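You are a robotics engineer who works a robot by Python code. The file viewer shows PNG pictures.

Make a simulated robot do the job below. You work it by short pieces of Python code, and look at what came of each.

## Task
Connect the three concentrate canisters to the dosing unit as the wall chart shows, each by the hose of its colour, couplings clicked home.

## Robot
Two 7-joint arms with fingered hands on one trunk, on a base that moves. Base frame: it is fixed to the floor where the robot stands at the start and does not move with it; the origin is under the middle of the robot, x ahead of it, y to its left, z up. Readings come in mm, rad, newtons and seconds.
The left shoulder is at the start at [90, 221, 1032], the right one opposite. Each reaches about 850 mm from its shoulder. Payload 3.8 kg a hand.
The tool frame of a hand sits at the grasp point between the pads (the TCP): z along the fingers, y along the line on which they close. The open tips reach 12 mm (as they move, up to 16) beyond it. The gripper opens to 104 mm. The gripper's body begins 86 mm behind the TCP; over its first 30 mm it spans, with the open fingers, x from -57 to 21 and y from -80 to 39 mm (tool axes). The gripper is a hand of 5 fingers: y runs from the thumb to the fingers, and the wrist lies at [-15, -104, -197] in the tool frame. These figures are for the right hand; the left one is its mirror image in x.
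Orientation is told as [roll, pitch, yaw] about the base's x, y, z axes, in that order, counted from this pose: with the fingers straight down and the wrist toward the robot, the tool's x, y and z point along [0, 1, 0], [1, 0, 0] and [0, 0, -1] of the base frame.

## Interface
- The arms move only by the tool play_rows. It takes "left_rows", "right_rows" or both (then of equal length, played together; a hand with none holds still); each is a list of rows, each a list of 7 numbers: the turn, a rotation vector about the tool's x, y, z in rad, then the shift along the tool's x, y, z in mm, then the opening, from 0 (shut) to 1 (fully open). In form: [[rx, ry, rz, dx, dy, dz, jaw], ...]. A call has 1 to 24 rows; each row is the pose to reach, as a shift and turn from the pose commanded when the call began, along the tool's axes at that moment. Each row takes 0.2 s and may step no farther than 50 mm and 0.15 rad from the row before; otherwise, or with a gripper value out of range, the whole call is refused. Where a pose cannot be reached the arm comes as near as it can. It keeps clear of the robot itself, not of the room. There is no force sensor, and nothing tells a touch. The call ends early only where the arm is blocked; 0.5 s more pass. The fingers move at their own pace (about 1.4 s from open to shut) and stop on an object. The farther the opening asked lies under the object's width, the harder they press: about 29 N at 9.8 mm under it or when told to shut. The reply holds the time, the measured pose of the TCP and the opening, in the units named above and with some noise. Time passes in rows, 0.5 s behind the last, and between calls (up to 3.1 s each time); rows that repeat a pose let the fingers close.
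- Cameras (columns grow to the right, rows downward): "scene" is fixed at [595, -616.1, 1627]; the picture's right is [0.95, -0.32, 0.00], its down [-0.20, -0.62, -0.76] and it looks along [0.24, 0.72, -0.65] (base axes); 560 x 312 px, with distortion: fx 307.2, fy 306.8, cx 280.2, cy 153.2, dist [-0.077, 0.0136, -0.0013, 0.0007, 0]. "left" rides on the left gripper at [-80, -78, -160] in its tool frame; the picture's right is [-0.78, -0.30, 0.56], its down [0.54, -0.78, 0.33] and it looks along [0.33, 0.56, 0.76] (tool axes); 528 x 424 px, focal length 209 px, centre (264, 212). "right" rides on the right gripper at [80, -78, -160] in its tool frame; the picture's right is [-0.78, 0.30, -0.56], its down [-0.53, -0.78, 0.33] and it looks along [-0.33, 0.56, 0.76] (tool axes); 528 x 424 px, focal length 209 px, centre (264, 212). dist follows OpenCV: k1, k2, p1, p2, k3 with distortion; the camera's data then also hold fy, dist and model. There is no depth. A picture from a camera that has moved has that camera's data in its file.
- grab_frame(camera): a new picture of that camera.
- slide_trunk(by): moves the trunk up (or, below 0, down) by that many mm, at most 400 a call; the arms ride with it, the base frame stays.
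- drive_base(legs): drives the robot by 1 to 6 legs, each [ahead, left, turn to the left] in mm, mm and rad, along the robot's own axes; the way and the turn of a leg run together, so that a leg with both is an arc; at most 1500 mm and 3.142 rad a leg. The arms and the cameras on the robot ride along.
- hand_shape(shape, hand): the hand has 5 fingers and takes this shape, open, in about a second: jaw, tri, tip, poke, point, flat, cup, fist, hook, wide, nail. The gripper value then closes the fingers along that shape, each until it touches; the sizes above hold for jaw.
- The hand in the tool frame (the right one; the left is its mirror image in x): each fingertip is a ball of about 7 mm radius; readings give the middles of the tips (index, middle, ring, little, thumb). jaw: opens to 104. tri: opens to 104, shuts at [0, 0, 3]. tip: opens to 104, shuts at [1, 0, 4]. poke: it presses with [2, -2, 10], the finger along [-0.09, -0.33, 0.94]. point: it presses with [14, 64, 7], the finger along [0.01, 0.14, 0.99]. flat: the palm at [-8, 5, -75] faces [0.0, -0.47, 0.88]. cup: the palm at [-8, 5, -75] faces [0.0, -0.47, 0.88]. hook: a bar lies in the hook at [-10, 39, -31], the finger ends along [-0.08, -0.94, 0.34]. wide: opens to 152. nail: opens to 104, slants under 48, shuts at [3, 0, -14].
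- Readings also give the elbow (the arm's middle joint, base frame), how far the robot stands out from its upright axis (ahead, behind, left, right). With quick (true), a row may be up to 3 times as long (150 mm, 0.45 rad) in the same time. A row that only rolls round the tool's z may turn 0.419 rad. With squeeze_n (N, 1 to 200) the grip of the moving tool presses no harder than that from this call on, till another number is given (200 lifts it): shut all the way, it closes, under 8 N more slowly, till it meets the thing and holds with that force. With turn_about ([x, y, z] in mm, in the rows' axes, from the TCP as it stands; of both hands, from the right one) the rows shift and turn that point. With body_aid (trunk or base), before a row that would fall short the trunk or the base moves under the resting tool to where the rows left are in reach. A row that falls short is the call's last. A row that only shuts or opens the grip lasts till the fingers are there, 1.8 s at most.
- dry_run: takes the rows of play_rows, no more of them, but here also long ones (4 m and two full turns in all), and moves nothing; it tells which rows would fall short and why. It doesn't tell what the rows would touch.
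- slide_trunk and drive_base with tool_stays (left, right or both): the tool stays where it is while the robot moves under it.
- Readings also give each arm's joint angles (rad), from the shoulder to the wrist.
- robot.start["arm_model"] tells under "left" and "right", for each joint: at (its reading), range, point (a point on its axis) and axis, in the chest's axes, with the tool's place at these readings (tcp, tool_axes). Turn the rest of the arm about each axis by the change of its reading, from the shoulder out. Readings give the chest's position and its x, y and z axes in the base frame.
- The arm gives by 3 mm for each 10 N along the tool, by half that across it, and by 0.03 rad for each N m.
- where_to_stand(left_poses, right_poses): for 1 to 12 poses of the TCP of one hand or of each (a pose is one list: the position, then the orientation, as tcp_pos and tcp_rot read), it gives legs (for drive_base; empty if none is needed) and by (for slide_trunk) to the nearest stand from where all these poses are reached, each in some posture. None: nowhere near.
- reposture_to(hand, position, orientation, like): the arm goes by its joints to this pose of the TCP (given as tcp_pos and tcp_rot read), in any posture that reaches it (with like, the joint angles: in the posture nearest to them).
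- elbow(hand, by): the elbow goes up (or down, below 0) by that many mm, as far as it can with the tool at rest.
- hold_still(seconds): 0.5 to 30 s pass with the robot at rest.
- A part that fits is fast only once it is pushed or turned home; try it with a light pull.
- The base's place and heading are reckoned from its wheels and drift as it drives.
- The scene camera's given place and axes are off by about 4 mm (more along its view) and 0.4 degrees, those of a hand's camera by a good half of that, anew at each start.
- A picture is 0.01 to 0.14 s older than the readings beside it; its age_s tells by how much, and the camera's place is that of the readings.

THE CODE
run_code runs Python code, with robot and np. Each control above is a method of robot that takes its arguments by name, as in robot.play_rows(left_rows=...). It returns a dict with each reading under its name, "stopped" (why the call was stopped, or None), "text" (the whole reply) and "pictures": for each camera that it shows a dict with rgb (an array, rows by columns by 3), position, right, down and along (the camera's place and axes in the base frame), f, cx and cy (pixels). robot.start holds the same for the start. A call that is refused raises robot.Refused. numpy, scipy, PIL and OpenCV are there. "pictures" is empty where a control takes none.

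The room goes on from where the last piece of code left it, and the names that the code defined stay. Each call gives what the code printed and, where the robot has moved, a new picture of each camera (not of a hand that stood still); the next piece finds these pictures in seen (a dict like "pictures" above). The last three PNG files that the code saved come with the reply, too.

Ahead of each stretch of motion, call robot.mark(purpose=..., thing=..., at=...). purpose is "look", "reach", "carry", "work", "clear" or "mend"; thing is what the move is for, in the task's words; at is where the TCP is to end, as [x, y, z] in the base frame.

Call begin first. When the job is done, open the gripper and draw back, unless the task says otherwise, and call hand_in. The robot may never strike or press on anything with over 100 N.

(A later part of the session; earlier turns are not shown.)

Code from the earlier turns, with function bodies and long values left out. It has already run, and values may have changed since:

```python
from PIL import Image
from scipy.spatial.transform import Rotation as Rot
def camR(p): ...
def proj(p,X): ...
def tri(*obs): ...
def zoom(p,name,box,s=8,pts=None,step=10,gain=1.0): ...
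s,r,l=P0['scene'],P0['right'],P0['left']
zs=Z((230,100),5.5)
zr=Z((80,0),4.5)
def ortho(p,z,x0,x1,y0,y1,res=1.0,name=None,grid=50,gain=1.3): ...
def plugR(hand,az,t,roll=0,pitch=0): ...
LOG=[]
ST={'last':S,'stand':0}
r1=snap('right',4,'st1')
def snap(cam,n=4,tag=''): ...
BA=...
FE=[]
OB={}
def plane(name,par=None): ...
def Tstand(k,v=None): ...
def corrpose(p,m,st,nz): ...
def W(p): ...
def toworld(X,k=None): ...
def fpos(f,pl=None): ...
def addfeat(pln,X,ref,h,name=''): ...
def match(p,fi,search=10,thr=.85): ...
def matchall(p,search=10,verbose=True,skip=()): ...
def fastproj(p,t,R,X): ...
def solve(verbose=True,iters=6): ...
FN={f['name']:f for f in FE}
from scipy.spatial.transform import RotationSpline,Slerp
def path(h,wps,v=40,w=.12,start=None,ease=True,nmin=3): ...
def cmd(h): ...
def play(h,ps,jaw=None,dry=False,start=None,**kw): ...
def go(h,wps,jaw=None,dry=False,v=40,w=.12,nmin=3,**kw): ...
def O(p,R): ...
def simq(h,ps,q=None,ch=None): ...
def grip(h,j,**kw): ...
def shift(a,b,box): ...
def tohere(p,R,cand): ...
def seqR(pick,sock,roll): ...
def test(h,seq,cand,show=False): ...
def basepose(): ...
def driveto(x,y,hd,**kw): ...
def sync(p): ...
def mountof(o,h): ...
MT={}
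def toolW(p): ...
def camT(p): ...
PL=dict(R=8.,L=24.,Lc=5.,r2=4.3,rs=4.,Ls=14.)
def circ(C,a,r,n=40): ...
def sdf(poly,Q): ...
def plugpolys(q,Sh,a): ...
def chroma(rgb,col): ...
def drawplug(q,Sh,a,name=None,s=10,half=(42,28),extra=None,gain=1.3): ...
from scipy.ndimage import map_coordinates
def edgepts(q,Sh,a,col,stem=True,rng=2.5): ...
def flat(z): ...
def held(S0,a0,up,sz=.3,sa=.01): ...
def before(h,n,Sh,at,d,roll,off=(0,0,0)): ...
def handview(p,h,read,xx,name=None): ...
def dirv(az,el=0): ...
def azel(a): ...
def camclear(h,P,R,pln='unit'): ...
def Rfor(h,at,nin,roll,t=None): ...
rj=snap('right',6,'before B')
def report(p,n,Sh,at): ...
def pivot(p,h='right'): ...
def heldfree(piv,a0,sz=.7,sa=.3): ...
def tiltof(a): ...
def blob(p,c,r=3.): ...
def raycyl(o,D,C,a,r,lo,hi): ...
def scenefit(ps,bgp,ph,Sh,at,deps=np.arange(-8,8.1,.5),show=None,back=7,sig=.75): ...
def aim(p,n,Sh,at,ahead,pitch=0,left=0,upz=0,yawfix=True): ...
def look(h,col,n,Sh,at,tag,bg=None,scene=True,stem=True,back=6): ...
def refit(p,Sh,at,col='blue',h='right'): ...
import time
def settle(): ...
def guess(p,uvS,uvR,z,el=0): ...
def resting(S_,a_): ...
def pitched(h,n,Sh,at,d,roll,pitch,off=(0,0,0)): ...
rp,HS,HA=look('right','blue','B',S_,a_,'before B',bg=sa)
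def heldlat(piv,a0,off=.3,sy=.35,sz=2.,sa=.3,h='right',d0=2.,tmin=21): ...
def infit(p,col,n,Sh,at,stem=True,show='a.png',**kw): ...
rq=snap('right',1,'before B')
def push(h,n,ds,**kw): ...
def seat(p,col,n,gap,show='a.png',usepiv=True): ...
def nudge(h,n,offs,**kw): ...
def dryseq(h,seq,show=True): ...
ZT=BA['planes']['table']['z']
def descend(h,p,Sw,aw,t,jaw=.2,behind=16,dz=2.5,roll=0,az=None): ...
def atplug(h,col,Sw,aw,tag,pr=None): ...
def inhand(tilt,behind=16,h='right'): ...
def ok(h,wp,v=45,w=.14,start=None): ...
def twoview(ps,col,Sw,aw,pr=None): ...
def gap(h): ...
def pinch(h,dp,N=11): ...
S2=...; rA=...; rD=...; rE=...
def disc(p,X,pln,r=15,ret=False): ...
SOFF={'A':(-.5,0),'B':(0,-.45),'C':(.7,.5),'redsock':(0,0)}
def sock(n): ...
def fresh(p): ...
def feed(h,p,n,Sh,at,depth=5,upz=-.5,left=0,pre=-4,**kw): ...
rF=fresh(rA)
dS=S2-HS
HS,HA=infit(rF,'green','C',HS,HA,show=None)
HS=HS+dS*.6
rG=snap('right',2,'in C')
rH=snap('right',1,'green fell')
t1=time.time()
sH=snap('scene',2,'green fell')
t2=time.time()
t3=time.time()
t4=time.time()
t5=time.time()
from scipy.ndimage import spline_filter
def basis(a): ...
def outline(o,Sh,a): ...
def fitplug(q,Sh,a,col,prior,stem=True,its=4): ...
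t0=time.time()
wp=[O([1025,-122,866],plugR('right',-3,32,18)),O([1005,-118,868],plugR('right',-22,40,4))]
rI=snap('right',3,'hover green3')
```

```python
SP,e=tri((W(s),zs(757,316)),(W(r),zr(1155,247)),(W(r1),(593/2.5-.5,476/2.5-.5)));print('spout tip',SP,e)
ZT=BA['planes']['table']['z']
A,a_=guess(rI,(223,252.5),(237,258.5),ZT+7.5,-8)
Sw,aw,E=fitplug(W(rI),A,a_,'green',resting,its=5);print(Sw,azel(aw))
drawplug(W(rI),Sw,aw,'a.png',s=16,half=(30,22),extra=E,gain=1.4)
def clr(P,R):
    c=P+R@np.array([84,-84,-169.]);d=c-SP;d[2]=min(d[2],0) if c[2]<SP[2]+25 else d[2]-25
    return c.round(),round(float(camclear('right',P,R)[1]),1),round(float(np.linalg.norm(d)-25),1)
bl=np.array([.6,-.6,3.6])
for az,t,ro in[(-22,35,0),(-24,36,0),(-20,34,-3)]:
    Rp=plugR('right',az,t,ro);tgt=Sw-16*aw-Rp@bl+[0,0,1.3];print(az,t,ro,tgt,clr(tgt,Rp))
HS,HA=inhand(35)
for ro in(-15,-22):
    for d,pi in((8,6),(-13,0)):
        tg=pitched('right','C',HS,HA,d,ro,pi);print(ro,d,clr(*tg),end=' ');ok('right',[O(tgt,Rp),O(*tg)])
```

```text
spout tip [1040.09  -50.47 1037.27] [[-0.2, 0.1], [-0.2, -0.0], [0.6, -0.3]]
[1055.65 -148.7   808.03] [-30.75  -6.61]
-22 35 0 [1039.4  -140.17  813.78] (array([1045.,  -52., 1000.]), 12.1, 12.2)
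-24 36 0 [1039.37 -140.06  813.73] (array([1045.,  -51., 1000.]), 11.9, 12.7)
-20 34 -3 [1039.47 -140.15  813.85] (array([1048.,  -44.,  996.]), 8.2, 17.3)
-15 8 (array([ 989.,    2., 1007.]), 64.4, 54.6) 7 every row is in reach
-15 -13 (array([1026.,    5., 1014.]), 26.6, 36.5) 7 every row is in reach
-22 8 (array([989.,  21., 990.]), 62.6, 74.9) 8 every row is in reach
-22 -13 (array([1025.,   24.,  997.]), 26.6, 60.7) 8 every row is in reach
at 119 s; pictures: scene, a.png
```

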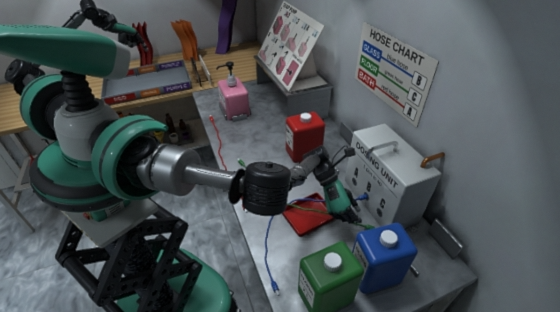

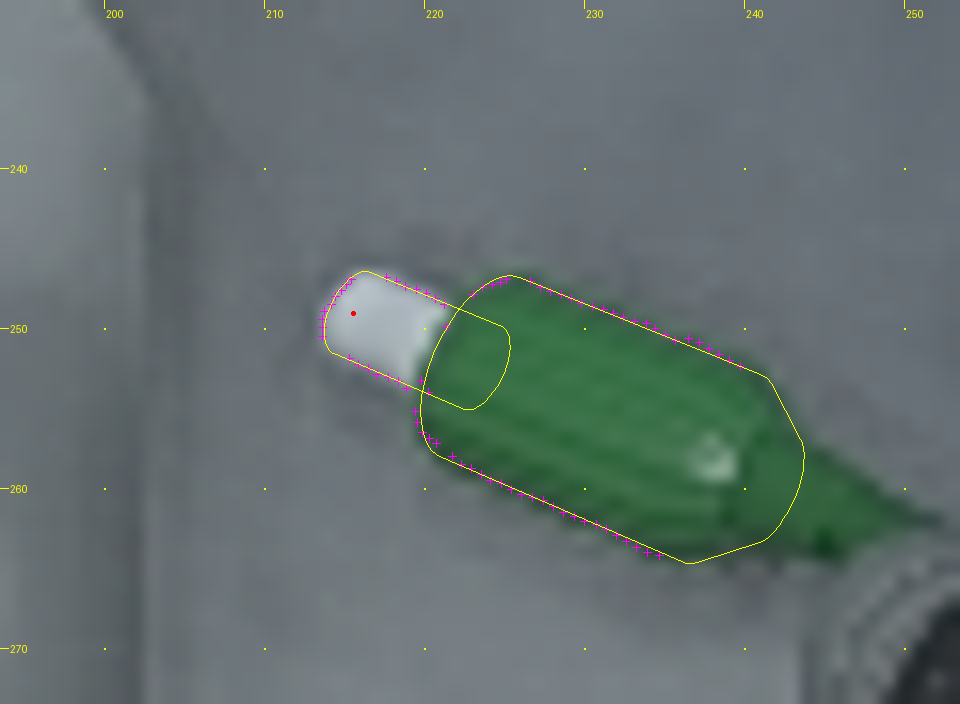

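```python
sync(rI)
Rp=plugR('right',-24,36,0);tgt=Sw-16*aw-Rp@bl+[0,0,1.3];ah=dirv(-30)
robot.mark(purpose='mend',thing='green hose, fallen coupling',at=[float(v) for v in tgt])
wp=[O(tgt-30*ah+[0,0,24],plugR('right',-24,38,1)),O(tgt-14*ah+[0,0,6],Rp),O(tgt,Rp)]
print([clr(toworld(p),Tstand(ST['stand'])[0]@R)[1:] for p,R in path('right',wp,12,.1)])
go('right',wp,v=12,jaw=.24)
rJ,Sw,aw=atplug('right','green',Sw,aw,'at green3',pr=resting)
```

```text
[(64.1, 26.0), (56.6, 19.0), (48.0, 11.9), (38.7, 7.4), (29.2, 6.7), (20.3, 9.1), (14.5, 11.6), (11.9, 12.7)]
right at [1042.3 -128.6  813.5] err [-1.1   2.44 -0.23] rot err mrad [ 3.39 -2.23 -5.23] w 24.4 elbow [727.2, -128.4, 1137.8]
plug [1055.84 -149.39  807.98] [-31.2   -9.34] pinch behind 17.3 left 1.5 up -0.3 tilt,yaw [45.4  6.7] [0.7, 18.5, 3.8] [0.4, -21.0, 3.3]
at 121 s; pictures: scene, right, a.png
```

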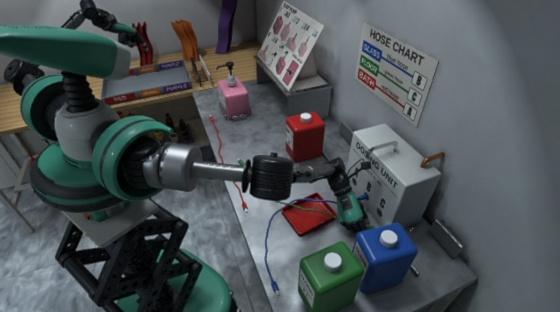

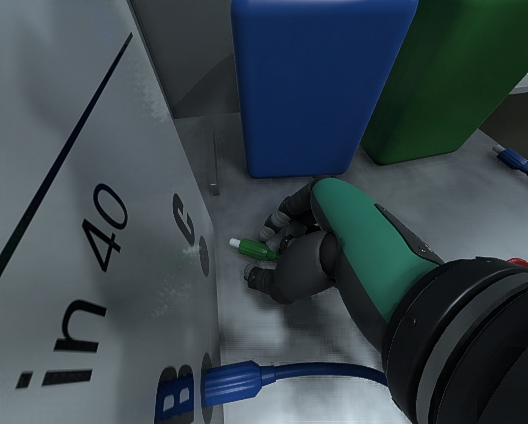

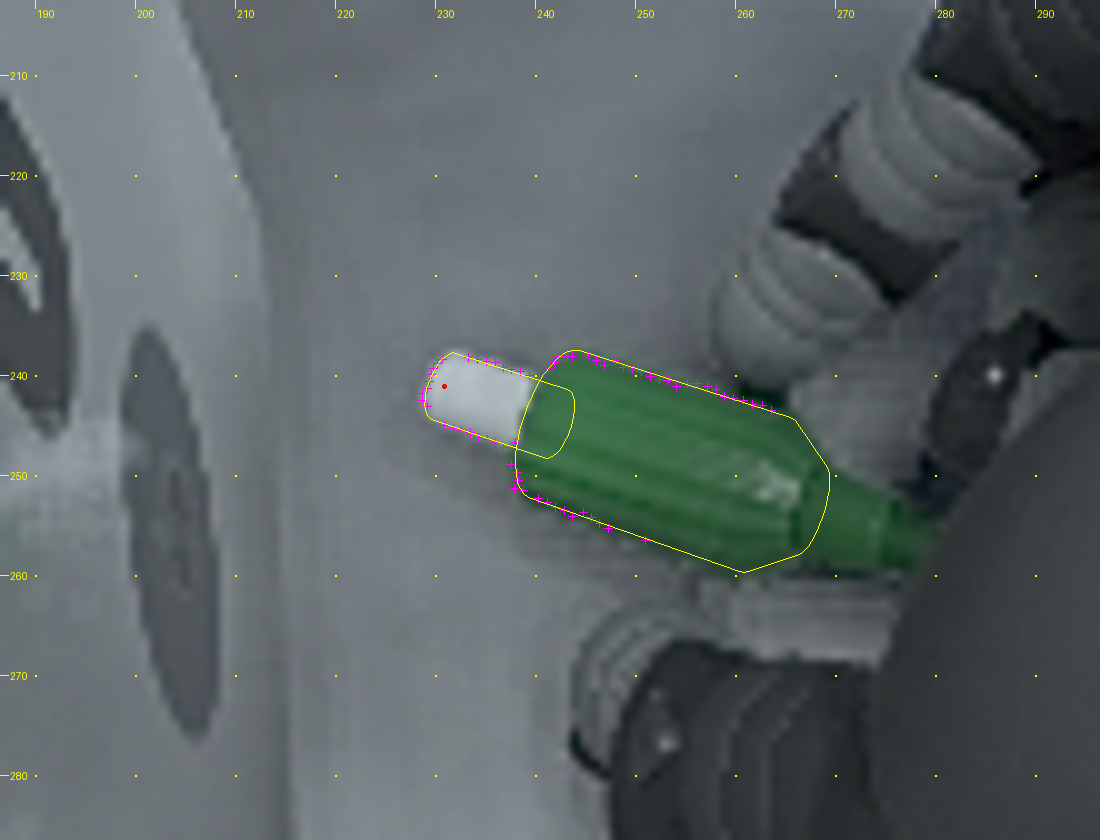

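```python
import inspect
Image.fromarray(rJ['rgb']).resize((1056,848),Image.LANCZOS).save('a.png')
```

```text
at 121 s; pictures: a.png
```

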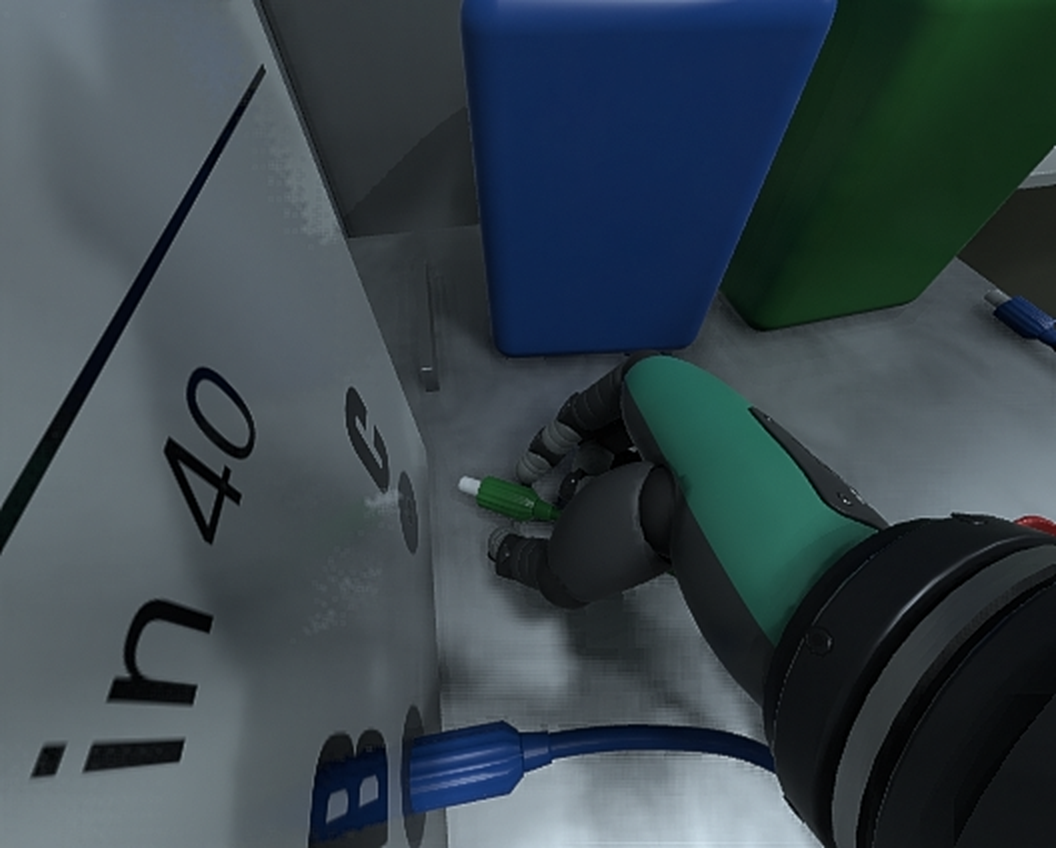

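```python
sx=snap('scene',2,'before green pinch 3')
zoom(sx,'a.png',(150,60,480,290),s=3.5,step=50,gain=1.2)
print(Sw,aw,azel(aw))
P,R=toolW(rJ);print(P,R,clr(P,R))
print(ST['last']['text'])
HS,HA=inhand(37)
for roll in (-12,-18,-22):
    Pt,Rt=pitched('right','C',HS,HA,7,roll,4);print(roll,Pt,clr(Pt,Rt),Rot.from_matrix(Rt@R.T).as_rotvec()*57.3)
```

```text
[1055.84 -149.39  807.98] [ 0.84 -0.51 -0.16] [-31.2   -9.34]
[1039.14 -139.34  813.07] [[ 0.74 -0.41  0.54]
 [-0.34 -0.91 -0.24]
 [ 0.59 -0.   -0.81]] (array([1045.,  -51., 1000.]), 11.8, 13.0)
time_s: 121.0
left_tcp_pos: [395.4, 686.1, 1157.4]
left_tcp_rot: [-0.004, -0.003, 0.654]
left_gripper_width: 98.4
left_shape: tip
left_fingertips: [[-1.1, 58.0, 2.1], [9.0, -3.9, -47.3], [25.0, -7.1, -56.2], [36.5, -7.5, -62.9], [0.0, -60.2, 1.9]]
left_joint angles: [0.597, 1.569, 0.138, 2.042, 1.553, -1.536, 0.471]
left_elbow: [29.6, 579.7, 1179.3]
right_tcp_pos: [1042.3, -128.6, 813.5]
right_tcp_rot: [0.629, 0.004, -1.987]
right_gripper_width: 24.4
right_shape: tip
right_fingertips: [[0.7, 18.5, 3.8], [-8.2, -2.7, -47.0], [-24.7, -7.5, -56.9], [-36.3, -7.8, -62.8], [0.4, -21.0, 3.3]]
right_joint angles: [1.621, 1.124, -2.115, 1.178, -2.124, 1.471, -0.007]
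right_elbow: [727.2, -128.4, 1137.8]
right joints allow a turn about the tool's z of: [6.109, -1.047]
trunk travel left (down, up): [-241.0, 216.0]
robot x, y, heading: [287.7, 126.7, 0.653]
stands out: [529.0, 370.0, 577.0, 688.0]
chest position: [291.1, 132.8, 1167.3]
chest axes: [[0.7863, 0.6053, -0.1238], [-0.61, 0.7924, 0.0], [0.098, 0.0755, 0.9923]]
-12 [1042.78 -124.21  852.88] (array([ 989.,   -7., 1014.]), 64.8, 46.2) [-13.08  -2.72  27.75]
-18 [1042.75 -123.71  852.83] (array([ 989.,   10., 1001.]), 63.9, 62.6) [-19.04  -1.61  27.46]
-22 [1042.73 -123.37  852.77] (array([989.,  21., 991.]), 63.2, 74.4) [-23.    -0.87  27.24]
at 121 s; pictures: a.png
```

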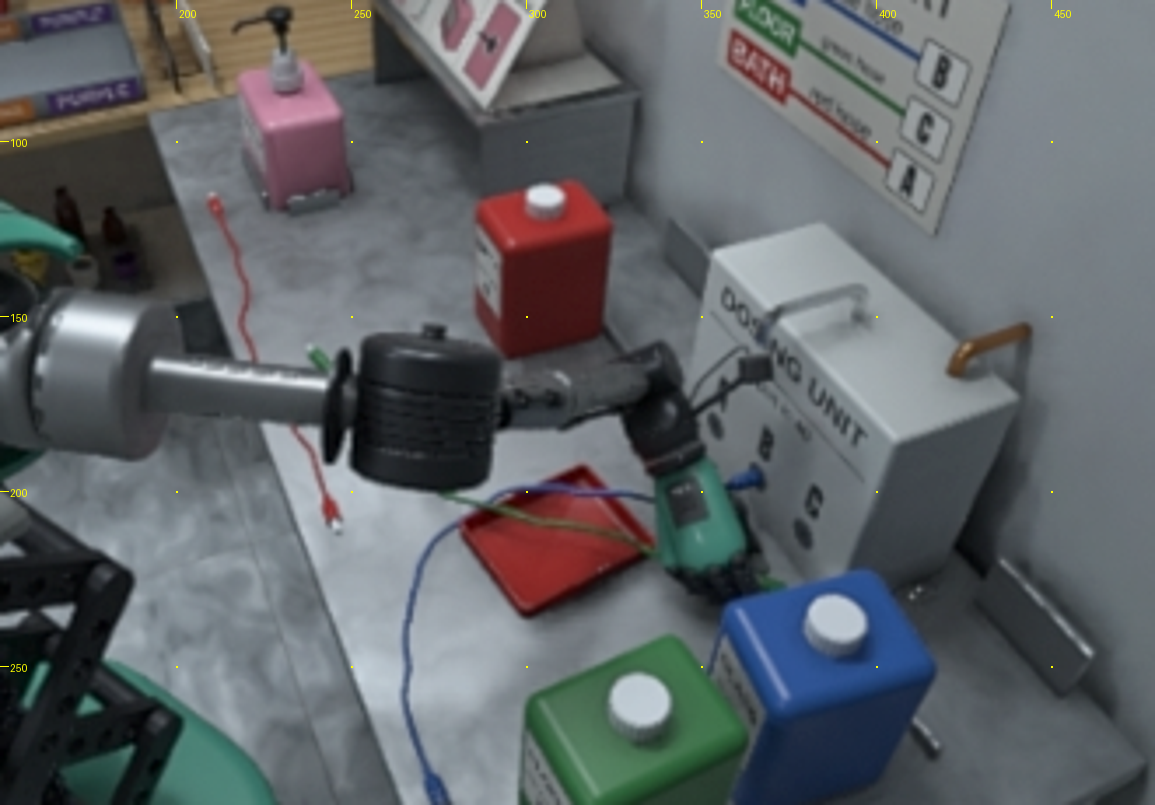

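```python
import time
print([(p['i'],p['cam'][0],p['tag']) for p in LOG[-40:]])
from collections import Counter
print(Counter(f['pl'] for f in FE if not f.get('dead')))
def quick(p,pls=('unit',),search=4):
    ob=[]
    for fi,f in enumerate(FE):
        if f['pl'] in pls and not f.get('dead') and f['ref']!=p['i']:
            m=match(p,fi,search,.88)
            if m is not None: ob.append((fi,m[0]))
    if len(ob)<3: print('quick: few features',len(ob));return
    X=np.array([fpos(FE[i]) for i,_ in ob]);uv=np.array([u for _,u in ob]);x=np.zeros(6);sig=np.array([.5]*3+[.002]*3)
    def ri(x):
        t,R=corrpose(p,BA['mount'][p['cam']],BA['stand'].get(p['stand'],np.zeros(3)),x);return ((fastproj(p,t,R,X)-uv)/.25).ravel()
    for it in range(4):
        r0=ri(x);J=np.array([(ri(x+d)-r0)/1e-6 for d in np.eye(6)*1e-6]).T;e=np.linalg.norm(r0.reshape(-1,2),axis=1);w=np.repeat(1/(1+(e/(2 if it>1 else 10))**2),2)
        x=x-np.linalg.solve(J.T@(J*w[:,None])+np.diag(1/sig**2),J.T@(w*r0)+x/sig**2)
    BA['noise'][p['i']]=x;print('quick',len(ob),'med px %.2f'%np.median(e*.25),x*[1,1,1,1e3,1e3,1e3])
old=BA['noise'][rJ['i']].copy();t0=time.time();quick(rJ);print(time.time()-t0,old*[1,1,1,1e3,1e3,1e3]);BA['noise'][rJ['i']]=old
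```

```text
[(43, 's', 'at B'), (44, 'r', 'askew'), (45, 's', 'askew'), (46, 'r', 'laid down'), (47, 's', 'laid down'), (48, 'r', 'regrip blue3'), (49, 'r', 'pinch blue3'), (50, 'r', 'before B'), (51, 's', 'before B'), (52, 'r', 'before B'), (53, 'r', 'in B'), (54, 's', 'in B'), (55, 'r', 'pushed B'), (56, 'r', 'pushed B'), (57, 'r', 'pushed B2'), (58, 'r', 'pull B'), (59, 'r', 'pull B'), (60, 's', 'B done'), (61, 'r', 'B clear'), (62, 'r', 'hover green'), (63, 's', 'hover green'), (64, 'r', 'at green'), (65, 'r', 'pinch green'), (66, 'r', 'before C'), (67, 's', 'before C'), (68, 'r', 'find green'), (69, 's', 'find green'), (70, 'r', 'at green2'), (71, 's', 'at green2'), (72, 'r', 'pinch green2'), (73, 'r', 'lift green2'), (74, 'r', 'before C'), (75, 's', 'before C'), (76, 'r', 'before C'), (77, 'r', 'in C'), (78, 'r', 'green fell'), (79, 's', 'green fell'), (80, 'r', 'hover green3'), (81, 'r', 'at green3'), (82, 's', 'before green pinch 3')]
Counter({'table': 38, 'unit': 12, 'wall': 6, 'red': 4})
quick: few features 1
0.11217641830444336 [ 0.12 -0.28  0.16  0.19 -0.1  -0.31]
at 121 s; pictures: none, as the robot has not moved
```

```python
def score(q,Sh,a,col):
    t,R=np.array(q['position']),camR(q);al,rad,nd,kd=outline(t,Sh,a);X=Sh+al[:,None]*a+rad
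    p0=fastproj(q,t,R,X);tg=np.where((np.abs(nd@a)>.9)[:,None],np.cross(a,rad),a);tg=fastproj(q,t,R,X+.1*tg)-p0;n=np.stack([tg[:,1],-tg[:,0]],1);n/=np.linalg.norm(n,axis=1)[:,None]+1e-9
    n*=np.sign(((fastproj(q,t,R,X+nd+.02*rad)-p0)*n).sum(1))[:,None]
    C=chroma(q['rgb'],col);G=q['rgb'].astype(float).mean(2);f=lambda I,P:map_coordinates(I,[P[:,1],P[:,0]],order=1,mode='nearest')
    g=np.where(kd==0,f(C,p0-.7*n)-f(C,p0+.7*n),.4*np.abs(f(G,p0-.7*n)-f(G,p0+.7*n)))
    return np.clip(g,0,25).mean()
def multifit(p,col,tilts=(24,34,44),ups=(-2,2),behind=16):
    h=p['cam'];piv=pivot(p,h);q=camT(p);out=[]
    for t in tilts:
        for u in ups:
            S0,a0=inhand(t,behind)
            if h=='left': S0=S0*[-1,1,1];a0=a0*[-1,1,1]
            S0=S0+u*np.array([-a0[2]*np.sign(a0[0]),0,abs(a0[0])])
            S_,a_,E=fitplug(q,S0,a0,col,heldlat(piv,inhand(35)[1]*([-1,1,1] if h=='left' else 1)),its=4);out.append((score(q,S_,a_,col),S_,a_))
    out.sort(key=lambda o:-o[0]);print('scores',[(round(o[0],1),round(tiltof(o[2])[0])) for o in out]);return out[0]
for i,col,n in((50,'blue','B'),(52,'blue','B'),(66,'green','C'),(74,'green','C'),(76,'green','C')):
    p=LOG[i];old=BA['noise'].get(i,np.zeros(6)).copy();t0=time.time();BA['noise'].pop(i,None);quick(p)
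    sc,S_,a_=multifit(p,col);print(i,time.time()-t0,old*[1,1,1,1e3,1e3,1e3]);infit(p,col,n,S_,a_,show=None);BA['noise'][i]=old
```

```text
quick 7 med px 0.18 [ 0.38 -0.13 -0.73 -0.43  1.05 -1.03]
scores [(np.float64(21.3), 30), (np.float64(21.3), 30), (np.float64(21.3), 30), (np.float64(21.3), 30), (np.float64(21.3), 30), (np.float64(21.3), 30)]
50 0.4338219165802002 [ 0.37 -0.13 -0.72 -0.36  1.08 -1.01]
in hand [14.94  0.14 13.07] tilt,yaw [29.5  1.9] pinch behind shoulder 16.9 balls above axis 1.6 lat -0.2 gap 25.3
tip: ahead -6.52 left -1.15 up 3.16 axis az,el off [-0.7  11.56]
quick 6 med px 0.19 [ 0.26 -0.15 -0.74 -0.31  0.82 -1.3 ]
scores [(np.float64(20.9), 27), (np.float64(20.9), 27), (np.float64(20.9), 27), (np.float64(20.9), 27), (np.float64(20.9), 27), (np.float64(20.9), 27)]
52 0.4956240653991699 [ 0.22 -0.01 -0.72 -0.47  0.99 -0.75]
in hand [15.25 -0.33 12.66] tilt,yaw [26.8  0.4] pinch behind shoulder 16.9 balls above axis 1.9 lat -0.2 gap 25.3
tip: ahead -6.69 left -0.37 up 4.28 axis az,el off [ 0.83 14.31]
quick: few features 2
scores [(np.float64(2.7), 31), (np.float64(2.7), 34), (np.float64(2.7), 32), (np.float64(2.7), 33), (np.float64(2.0), 39), (np.float64(1.4), 43)]
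66 0.33887791633605957 [-0.28 -0.81 -0.69 -0.53  0.26 -0.05]
in hand [14.53 -4.29 15.68] tilt,yaw [33.7 -6.6] pinch behind shoulder 17.5 balls above axis 2.1 lat -0.3 gap 10.5
tip: ahead -5.10 left 6.41 up -0.85 axis az,el off [7.47 7.29]
quick: few features 2
scores [(np.float64(14.8), 29), (np.float64(14.8), 29), (np.float64(14.8), 29), (np.float64(14.8), 29), (np.float64(14.8), 29), (np.float64(14.8), 29)]
74 0.3471240997314453 [ 0.39  0.2  -0.08  0.52  0.42 -0.18]
in hand [13.   -0.55 11.9 ] tilt,yaw [29.  -1.8] pinch behind shoulder 15.3 balls above axis 1.8 lat -0.4 gap 26.1
tip: ahead -13.73 left -1.42 up 3.11 axis az,el off [ 0.88 10.77]
quick: few features 2
scores [(np.float64(14.9), 21), (np.float64(14.9), 21), (np.float64(14.9), 21), (np.float64(14.9), 21), (np.float64(12.0), 36), (np.float64(6.1), 56)]
76 0.31979799270629883 [ 0.37  0.27 -0.03  0.75  0.3  -0.13]
in hand [14.26  0.26 12.3 ] tilt,yaw [21.   1.8] pinch behind shoulder 16.2 balls above axis 3.8 lat -0.2 gap 26.1
tip: ahead -12.76 left -3.83 up 4.52 axis az,el off [-6.07 16.48]
at 121 s; pictures: none, as the robot has not moved
```

```python
p=LOG[74];U=[(i,f) for i,f in enumerate(FE) if f['pl']=='unit']
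print([(i,f['name'],fpos(f).round(),f['h'],f['ref'],(74,i) in OB,(66,i) in OB,(81,i) in OB,(78,i) in OB) for i,f in U])
zoom(p,'a.png',(0,0,528,424),s=2,pts=[proj(W(p),fpos(f)) for i,f in U],step=50,gain=1.3)
drawplug(W(p),*[toolW(p)[0]+toolW(p)[1]@multifit(p,'green')[1],toolW(p)[1]@multifit(p,'green')[2]],'b.png',s=10,extra=np.array([proj(W(p),sock('C')[0])]),gain=1.6)
print(SOFF)
```

```text
[(0, 'A', array([1072.,   27.,  850.]), 20, 1, False, False, False, False), (1, 'B', array([1077.,  -47.,  850.]), 20, 1, False, False, False, False), (2, 'lA', array([1072.,   27.,  895.]), 22, 1, False, False, False, False), (3, 'lB', array([1077.,  -47.,  895.]), 22, 1, True, True, False, False), (4, 'DO', array([1071.,   37.,  999.]), 20, 1, False, False, False, False), (5, 'SI', array([1074.,   -2.,  999.]), 20, 1, False, False, False, False), (6, 'UN', array([1080.,  -98.,  999.]), 20, 1, False, False, False, False), (7, 'IT', array([1082., -135.,  999.]), 20, 1, False, False, False, False), (8, '1p', array([1075.,  -16.,  951.]), 18, 1, False, False, False, False), (9, '40', array([1079.,  -82.,  951.]), 18, 1, True, False, False, False), (10, 'C', array([1081., -121.,  851.]), 20, 7, True, True, True, False), (11, 'lC', array([1081., -121.,  896.]), 22, 7, False, False, False, False)]
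scores [(np.float64(14.8), 29), (np.float64(14.8), 29), (np.float64(14.8), 29), (np.float64(14.8), 29), (np.float64(14.8), 29), (np.float64(14.8), 29)]
scores [(np.float64(14.8), 29), (np.float64(14.8), 29), (np.float64(14.8), 29), (np.float64(14.8), 29), (np.float64(14.8), 29), (np.float64(14.8), 29)]
{'A': (-0.5, 0), 'B': (0, -0.45), 'C': (0.7, 0.5), 'redsock': (0, 0)}
at 121 s; pictures: a.png, b.png
```

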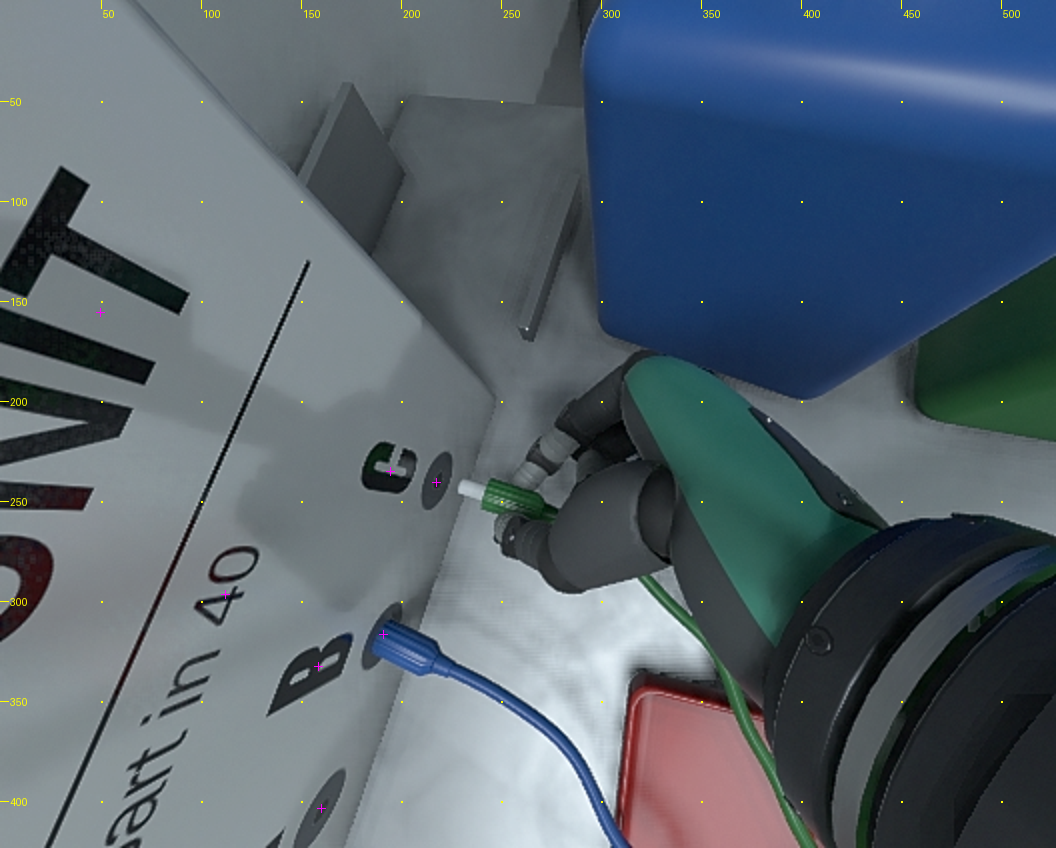

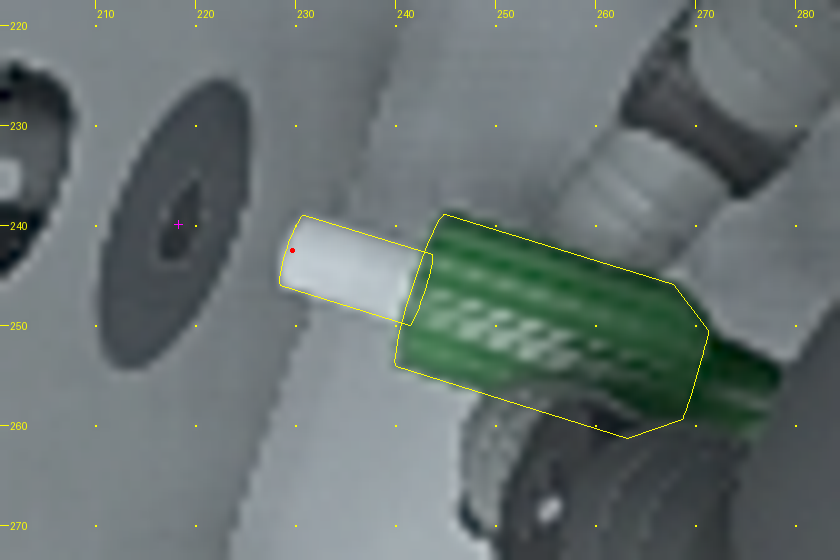

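```python
for nm,src,h in (('lC2','lC',20),('C2','C',18)):
    addfeat('unit',fpos(FN[src]),LOG[74],h,nm)
src=inspect.getsource(quick).replace('len(ob)<3','len(ob)<1');exec(src)
def biased(p,S_,b=1.):
    u=MT[p['cam']][0]-S_;return S_+u/np.linalg.norm(u)*b
sync(rJ);P,R=toolW(rJ);Rs=Tstand(ST['stand'])[0].T
HS,HA=inhand(37);Pt,Rt=pitched('right','C',HS,HA,8,-18,4)
dp=np.array([0,0,1.0])-1.2*np.cross([0,0,1.],dirv(-31,0))
Rm=Slerp([0,1],Rot.from_matrix([R,Rt]))(.2).as_matrix()
wps=[O(P+dp+[-1,1.5,11],Rm),O(Pt,Rt)]
assert ok('right',wps,v=14,w=.11)
robot.mark(purpose='reach',thing='green hose coupling',at=[float(x) for x in O(P+dp,R)[0]])
pinch('right',Rs@dp,7.5)
robot.mark(purpose='carry',thing='green hose coupling to socket C',at=[float(x) for x in wps[-1][0]])
if gap('right')>22:
    go('right',wps,v=14,w=.11)
    if gap('right')>22:
        rK=snap('right',1,'before C');quick(rK);sc,S_,a_=multifit(rK,'green',tilts=(26,36,46),ups=(0,))
        HS,HA=infit(rK,'green','C',S_,a_,show=None);HS=biased(rK,HS)
        if sc>9:
            feed('right',rK,'C',HS,HA,depth=5.5,upz=-.8)
            rL=snap('right',1,'in C');quick(rL);seat(rL,'green','C',7.5)
        drawplug(camT(rK),S_,a_,'b.png',s=10,extra=np.array([proj(W(rK),sock('C')[0])]),gain=1.6)
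print(gap('right'))
```

```text
7 every row is in reach
right at [1042.4 -130.   813.2] err [-0.21  1.31 -0.87] rot err mrad [-1.1  -1.11  1.08] w 15.1 elbow [725.5, -132.9, 1136.0]
gap 25.9
right at [1045.5 -113.   852.8] err [-0.2   1.69 -0.03] rot err mrad [-2.94  5.71  3.61] w 14.3 elbow [709.3, -165.2, 1151.9]
quick 6 med px 0.10 [0.29 0.92 0.33 0.52 0.27 0.45]
scores [(np.float64(16.9), 42), (np.float64(16.9), 42), (np.float64(16.9), 42)]
in hand [12.76  0.11 14.64] tilt,yaw [42.4  3. ] pinch behind shoulder 16.8 balls above axis 0.0 lat -0.5 gap 25.9
tip: ahead -7.49 left -0.29 up 0.49 axis az,el off [-4.24 -0.55]
right at [1056.9 -115.2  850.7] err [-2.26 -0.01  0.13] rot err mrad [ 6.35 -1.77  1.28] w 15.1 elbow [708.4, -173.0, 1145.7]
quick 4 med px 0.09 [-0.25 -0.16 -0.91 -0.28  0.68  0.42]
gap to face 7.50, left -0.05 up -0.11 axis off [-0.35  1.08] pinch: ahead -25.8 left 0.4 up -0.3
20.6
at 127 s; pictures: scene, right, a.png, b.png
```

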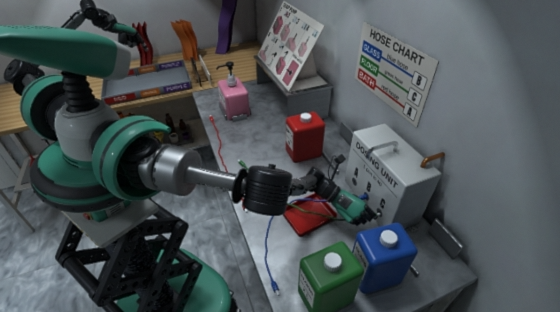

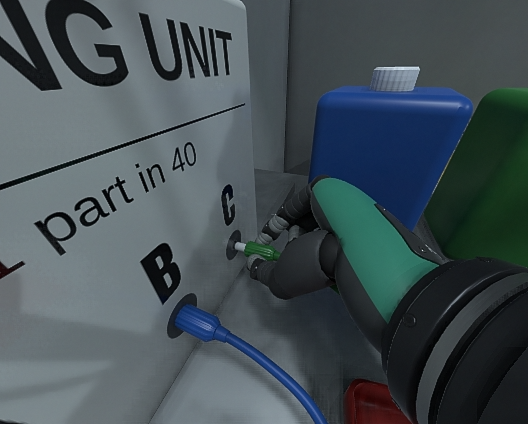

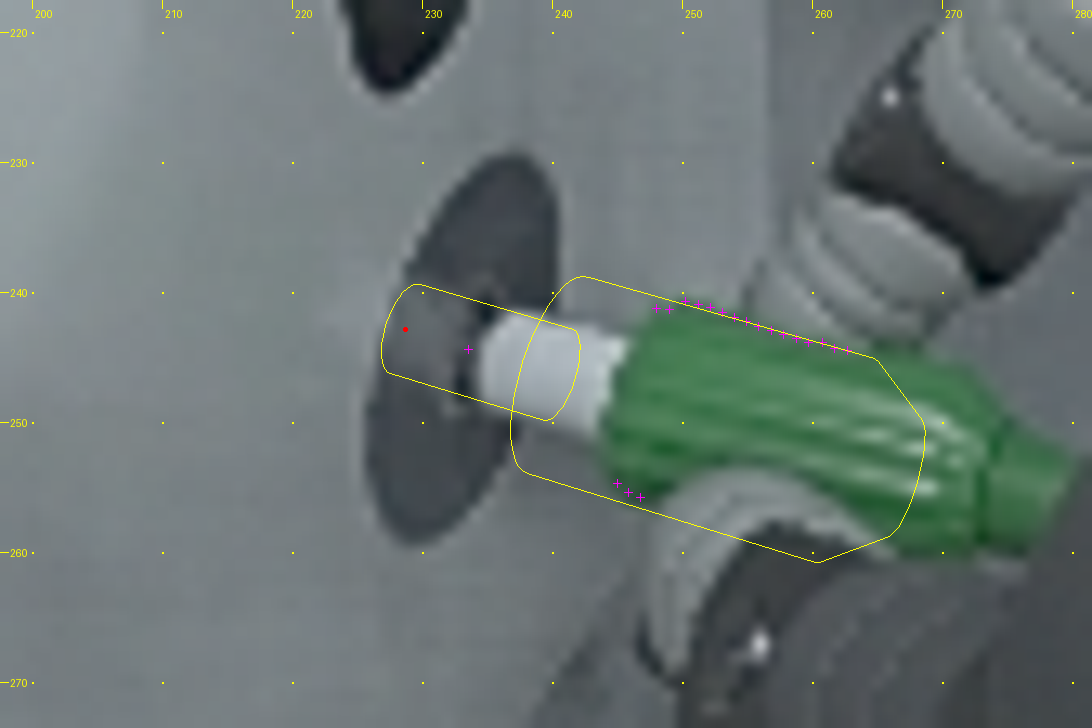

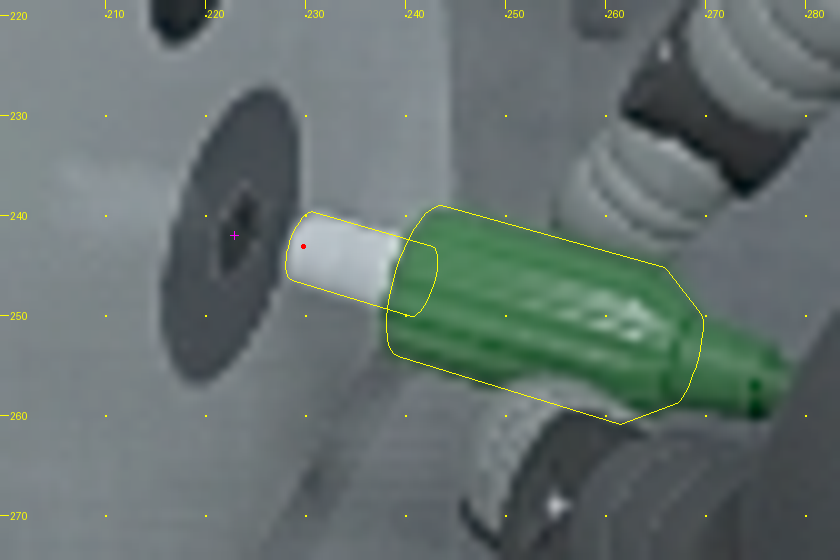

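```python
rM=snap('right',2,'at rim C');sM=snap('scene',2,'at rim C');quick(rM)
print(rL['read']['right_fingertips'],rM['read']['right_fingertips'],rM['read']['right_gripper_width'])
X,nin=sock('C');l_=np.cross([0,0,1.],nin)
for pp,nm in((rL,'b.png'),(rM,'a.png')):
    q=W(pp);best=[]
    for el in (-15,0,15):
      for az in (-8,0,8):
        a0=dirv(3.8+az,el)
        pr=lambda A,b:[((A+13*b-X)@nin)/.3]
        S_,a_,E=fitplug(q,X-a0*13+[0,0,.5],a0,'green',pr,its=5);best.append((score(q,S_,a_,'green'),S_,a_,E))
    best.sort(key=lambda o:-o[0])
    for sc,S_,a_,E in best[:4]:
        d=S_+13*a_-X;print(round(sc,1),'tip ahead %.1f left %.1f up %.1f'%(d@nin,d@l_,d[2]),azel(a_)-azel(nin))
    sc,S_,a_,E=best[0];P,R=toolW(pp);pv=P+R@pivot(pp)-S_;al=pv@a_;d=pv-al*a_;print('pinch behind %.1f left %.1f up %.1f'%(-al,d@l_,d[2]))
    drawplug(q,S_,a_,nm,s=12,extra=np.vstack([E,proj(q,X)]),gain=1.6)
c=proj(W(sM),X).round().astype(int);zoom(sM,'c.png',(c[0]-30,c[1]-20,c[0]+15,c[1]+20),s=20,pts=[proj(W(sM),X),proj(W(sM),S_),proj(W(sM),S_+13*a_)],gain=1.4)
```

```text
quick 4 med px 0.08 [-0.2  -0.14 -0.8  -0.21  0.72  0.38]
[[1.2, 8.5, 2.7], [-8.9, -2.7, -58.8], [-26.0, -4.0, -66.2], [-36.6, -5.6, -70.7], [0.5, -12.1, 0.9]] [[1.2, 8.5, 2.7], [-8.9, -2.7, -58.8], [-26.0, -4.0, -66.2], [-36.6, -5.6, -70.7], [0.5, -12.1, 0.9]] 15.1
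14.9 tip ahead -0.0 left -4.3 up -4.8 [-1.44 -2.  ]
14.9 tip ahead -0.0 left -4.4 up -4.8 [-1.63 -2.08]
14.9 tip ahead -0.0 left -4.4 up -4.8 [-1.62 -2.07]
14.9 tip ahead -0.0 left -4.4 up -4.9 [-1.68 -2.2 ]
pinch behind 13.1 left 4.1 up 3.6
14.8 tip ahead 0.0 left -4.4 up -4.6 [-1.51 -2.66]
14.8 tip ahead 0.0 left -4.4 up -4.6 [-1.43 -2.56]
14.8 tip ahead 0.0 left -4.4 up -4.6 [-1.46 -2.6 ]
14.8 tip ahead 0.0 left -4.4 up -4.6 [-1.53 -2.74]
pinch behind 13.3 left 4.1 up 3.5
at 127 s; pictures: b.png, a.png, c.png
```

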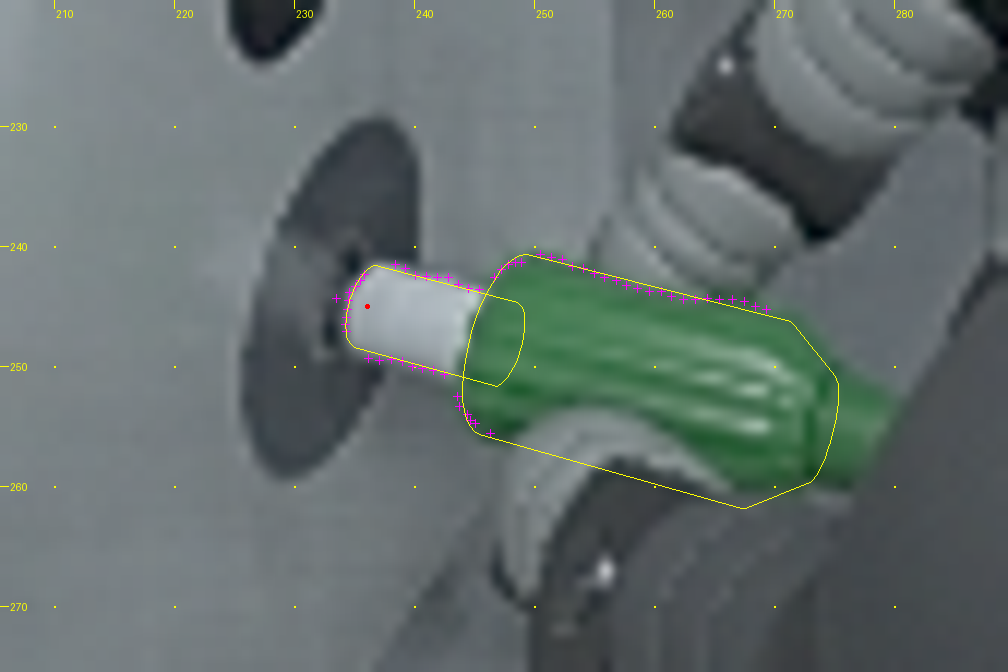

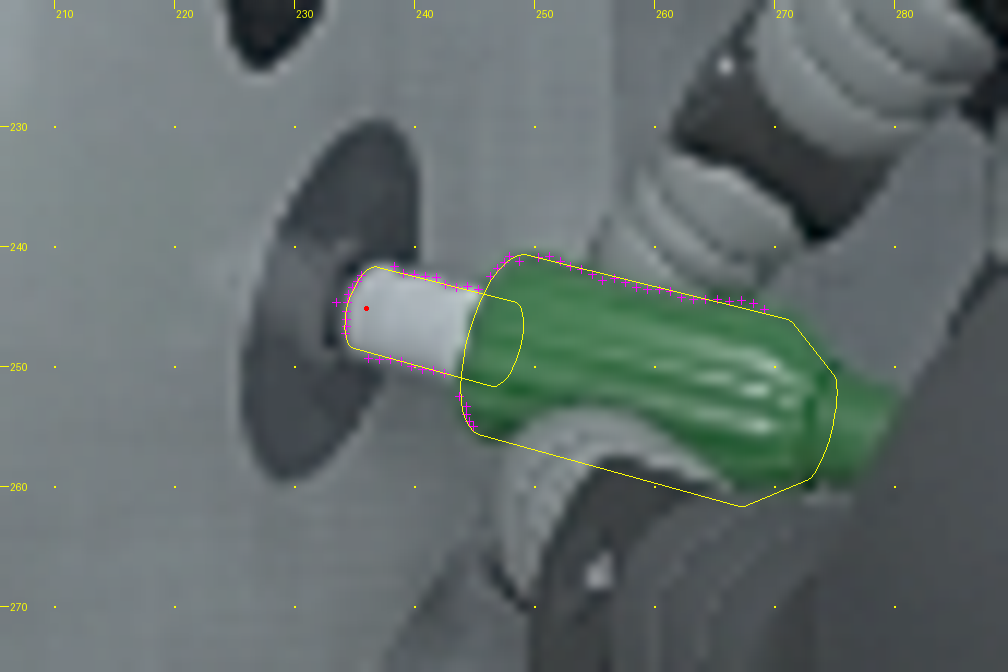

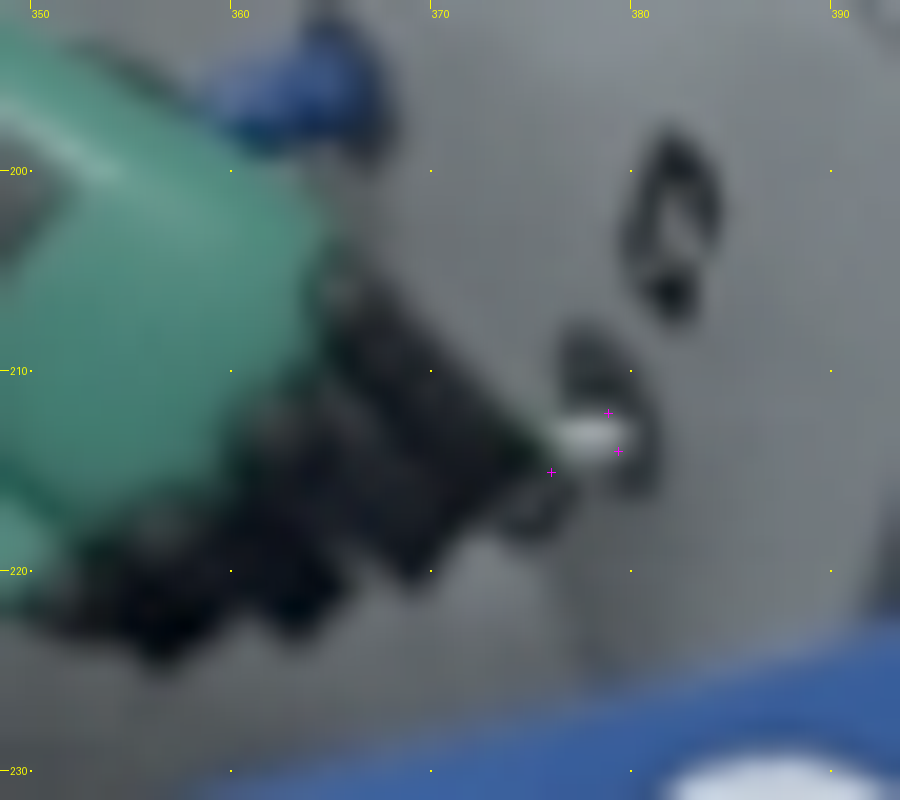

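```python
for i in (49,50,52,53,55,57,58,72,73,74,76,77,rK['i'],rL['i']):
    r_=LOG[i]['read'];print(i,LOG[i]['tag'],r_['right_gripper_width'],r_['right_fingertips'])
sc,S_,a_=multifit(rM,'green',behind=12)
HS,HA=infit(rM,'green','C',S_,a_,show='a.png')
H2=scenefit(sM,sx,rM,HS,HA,show='b.png',back=0)
report(rM,'C',H2,HA)
zoom(rM,'c.png',(200,170,330,300),s=8,gain=1.7)
```

```text
49 pinch blue3 10.9 [[0.8, 12.0, 4.5], [-8.0, -3.7, -53.1], [-25.0, -6.9, -61.2], [-36.5, -7.1, -66.9], [-0.7, -13.5, 3.0]]
50 before B 10.9 [[0.8, 12.0, 4.5], [-7.9, -2.8, -59.1], [-25.4, -4.8, -65.3], [-36.8, -6.1, -71.2], [1.3, -13.3, 2.3]]
52 before B 10.9 [[0.8, 12.0, 4.5], [-7.9, -2.8, -59.1], [-25.4, -4.8, -65.3], [-36.8, -6.1, -71.2], [1.3, -13.3, 2.3]]
53 in B 10.0 [[0.4, 11.8, 4.9], [-7.9, -2.8, -59.1], [-24.8, -4.0, -64.5], [-36.8, -6.1, -71.2], [0.1, -13.2, 3.1]]
55 pushed B 8.0 [[1.5, 12.4, 4.1], [-7.9, -2.8, -59.1], [-24.8, -5.0, -65.0], [-36.8, -6.1, -71.2], [-3.6, -11.4, 1.9]]
57 pushed B2 7.9 [[1.5, 12.4, 4.1], [-7.9, -2.8, -59.1], [-24.8, -5.0, -65.0], [-36.8, -6.1, -71.2], [-1.5, -11.6, 1.7]]
58 pull B 8.5 [[1.2, 11.8, 5.5], [-7.9, -2.8, -59.1], [-24.8, -5.0, -65.0], [-36.8, -6.1, -71.2], [1.3, -13.2, 3.9]]
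72 pinch green2 14.1 [[1.1, 12.6, 3.2], [-9.3, -3.5, -55.0], [-24.7, -6.4, -62.6], [-36.6, -8.1, -68.1], [-0.1, -13.5, 2.7]]
73 lift green2 14.1 [[1.1, 12.6, 3.2], [-8.6, -1.5, -59.1], [-24.6, -4.3, -65.6], [-37.4, -5.1, -71.1], [-0.1, -13.5, 2.7]]
74 before C 14.1 [[1.1, 12.6, 3.2], [-8.6, -1.5, -59.1], [-24.6, -4.3, -65.6], [-37.4, -5.1, -71.1], [-0.1, -13.5, 2.7]]
76 before C 14.1 [[1.1, 12.6, 3.2], [-8.6, -1.5, -59.1], [-24.6, -4.3, -65.6], [-37.4, -5.1, -71.1], [-0.1, -13.5, 2.7]]
77 in C 7.5 [[0.6, 9.3, 2.8], [-9.4, -3.3, -51.0], [-25.2, -7.0, -59.0], [-35.4, -7.3, -64.8], [-0.2, -8.4, 2.5]]
83 before C 14.3 [[0.9, 11.7, 4.2], [-8.9, -2.7, -58.8], [-26.0, -4.0, -66.2], [-36.6, -5.6, -70.7], [-0.1, -14.2, 2.4]]
84 in C 15.1 [[1.2, 8.5, 2.7], [-8.9, -2.7, -58.8], [-26.0, -4.0, -66.2], [-36.6, -5.6, -70.7], [0.5, -12.1, 0.9]]
scores [(np.float64(14.4), 48), (np.float64(14.4), 48), (np.float64(14.4), 47), (np.float64(14.4), 48), (np.float64(14.4), 48), (np.float64(14.3), 47)]
in hand [ 8.21 -0.49  9.65] tilt,yaw [47.7  4.5] pinch behind shoulder 10.8 balls above axis -0.2 lat -0.5 gap 20.6
tip: ahead -2.19 left -1.21 up -0.97 axis az,el off [-2.98 -3.31]
scene fit: toward camera -1.88 mm, rms 8.6 [18.3 14.4 10.7  8.6 10.  13.6 17.6]
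tip: ahead -1.51 left -2.38 up -2.28 axis az,el off [-2.98 -3.31]
at 127 s; pictures: a.png, b.png, c.png
```

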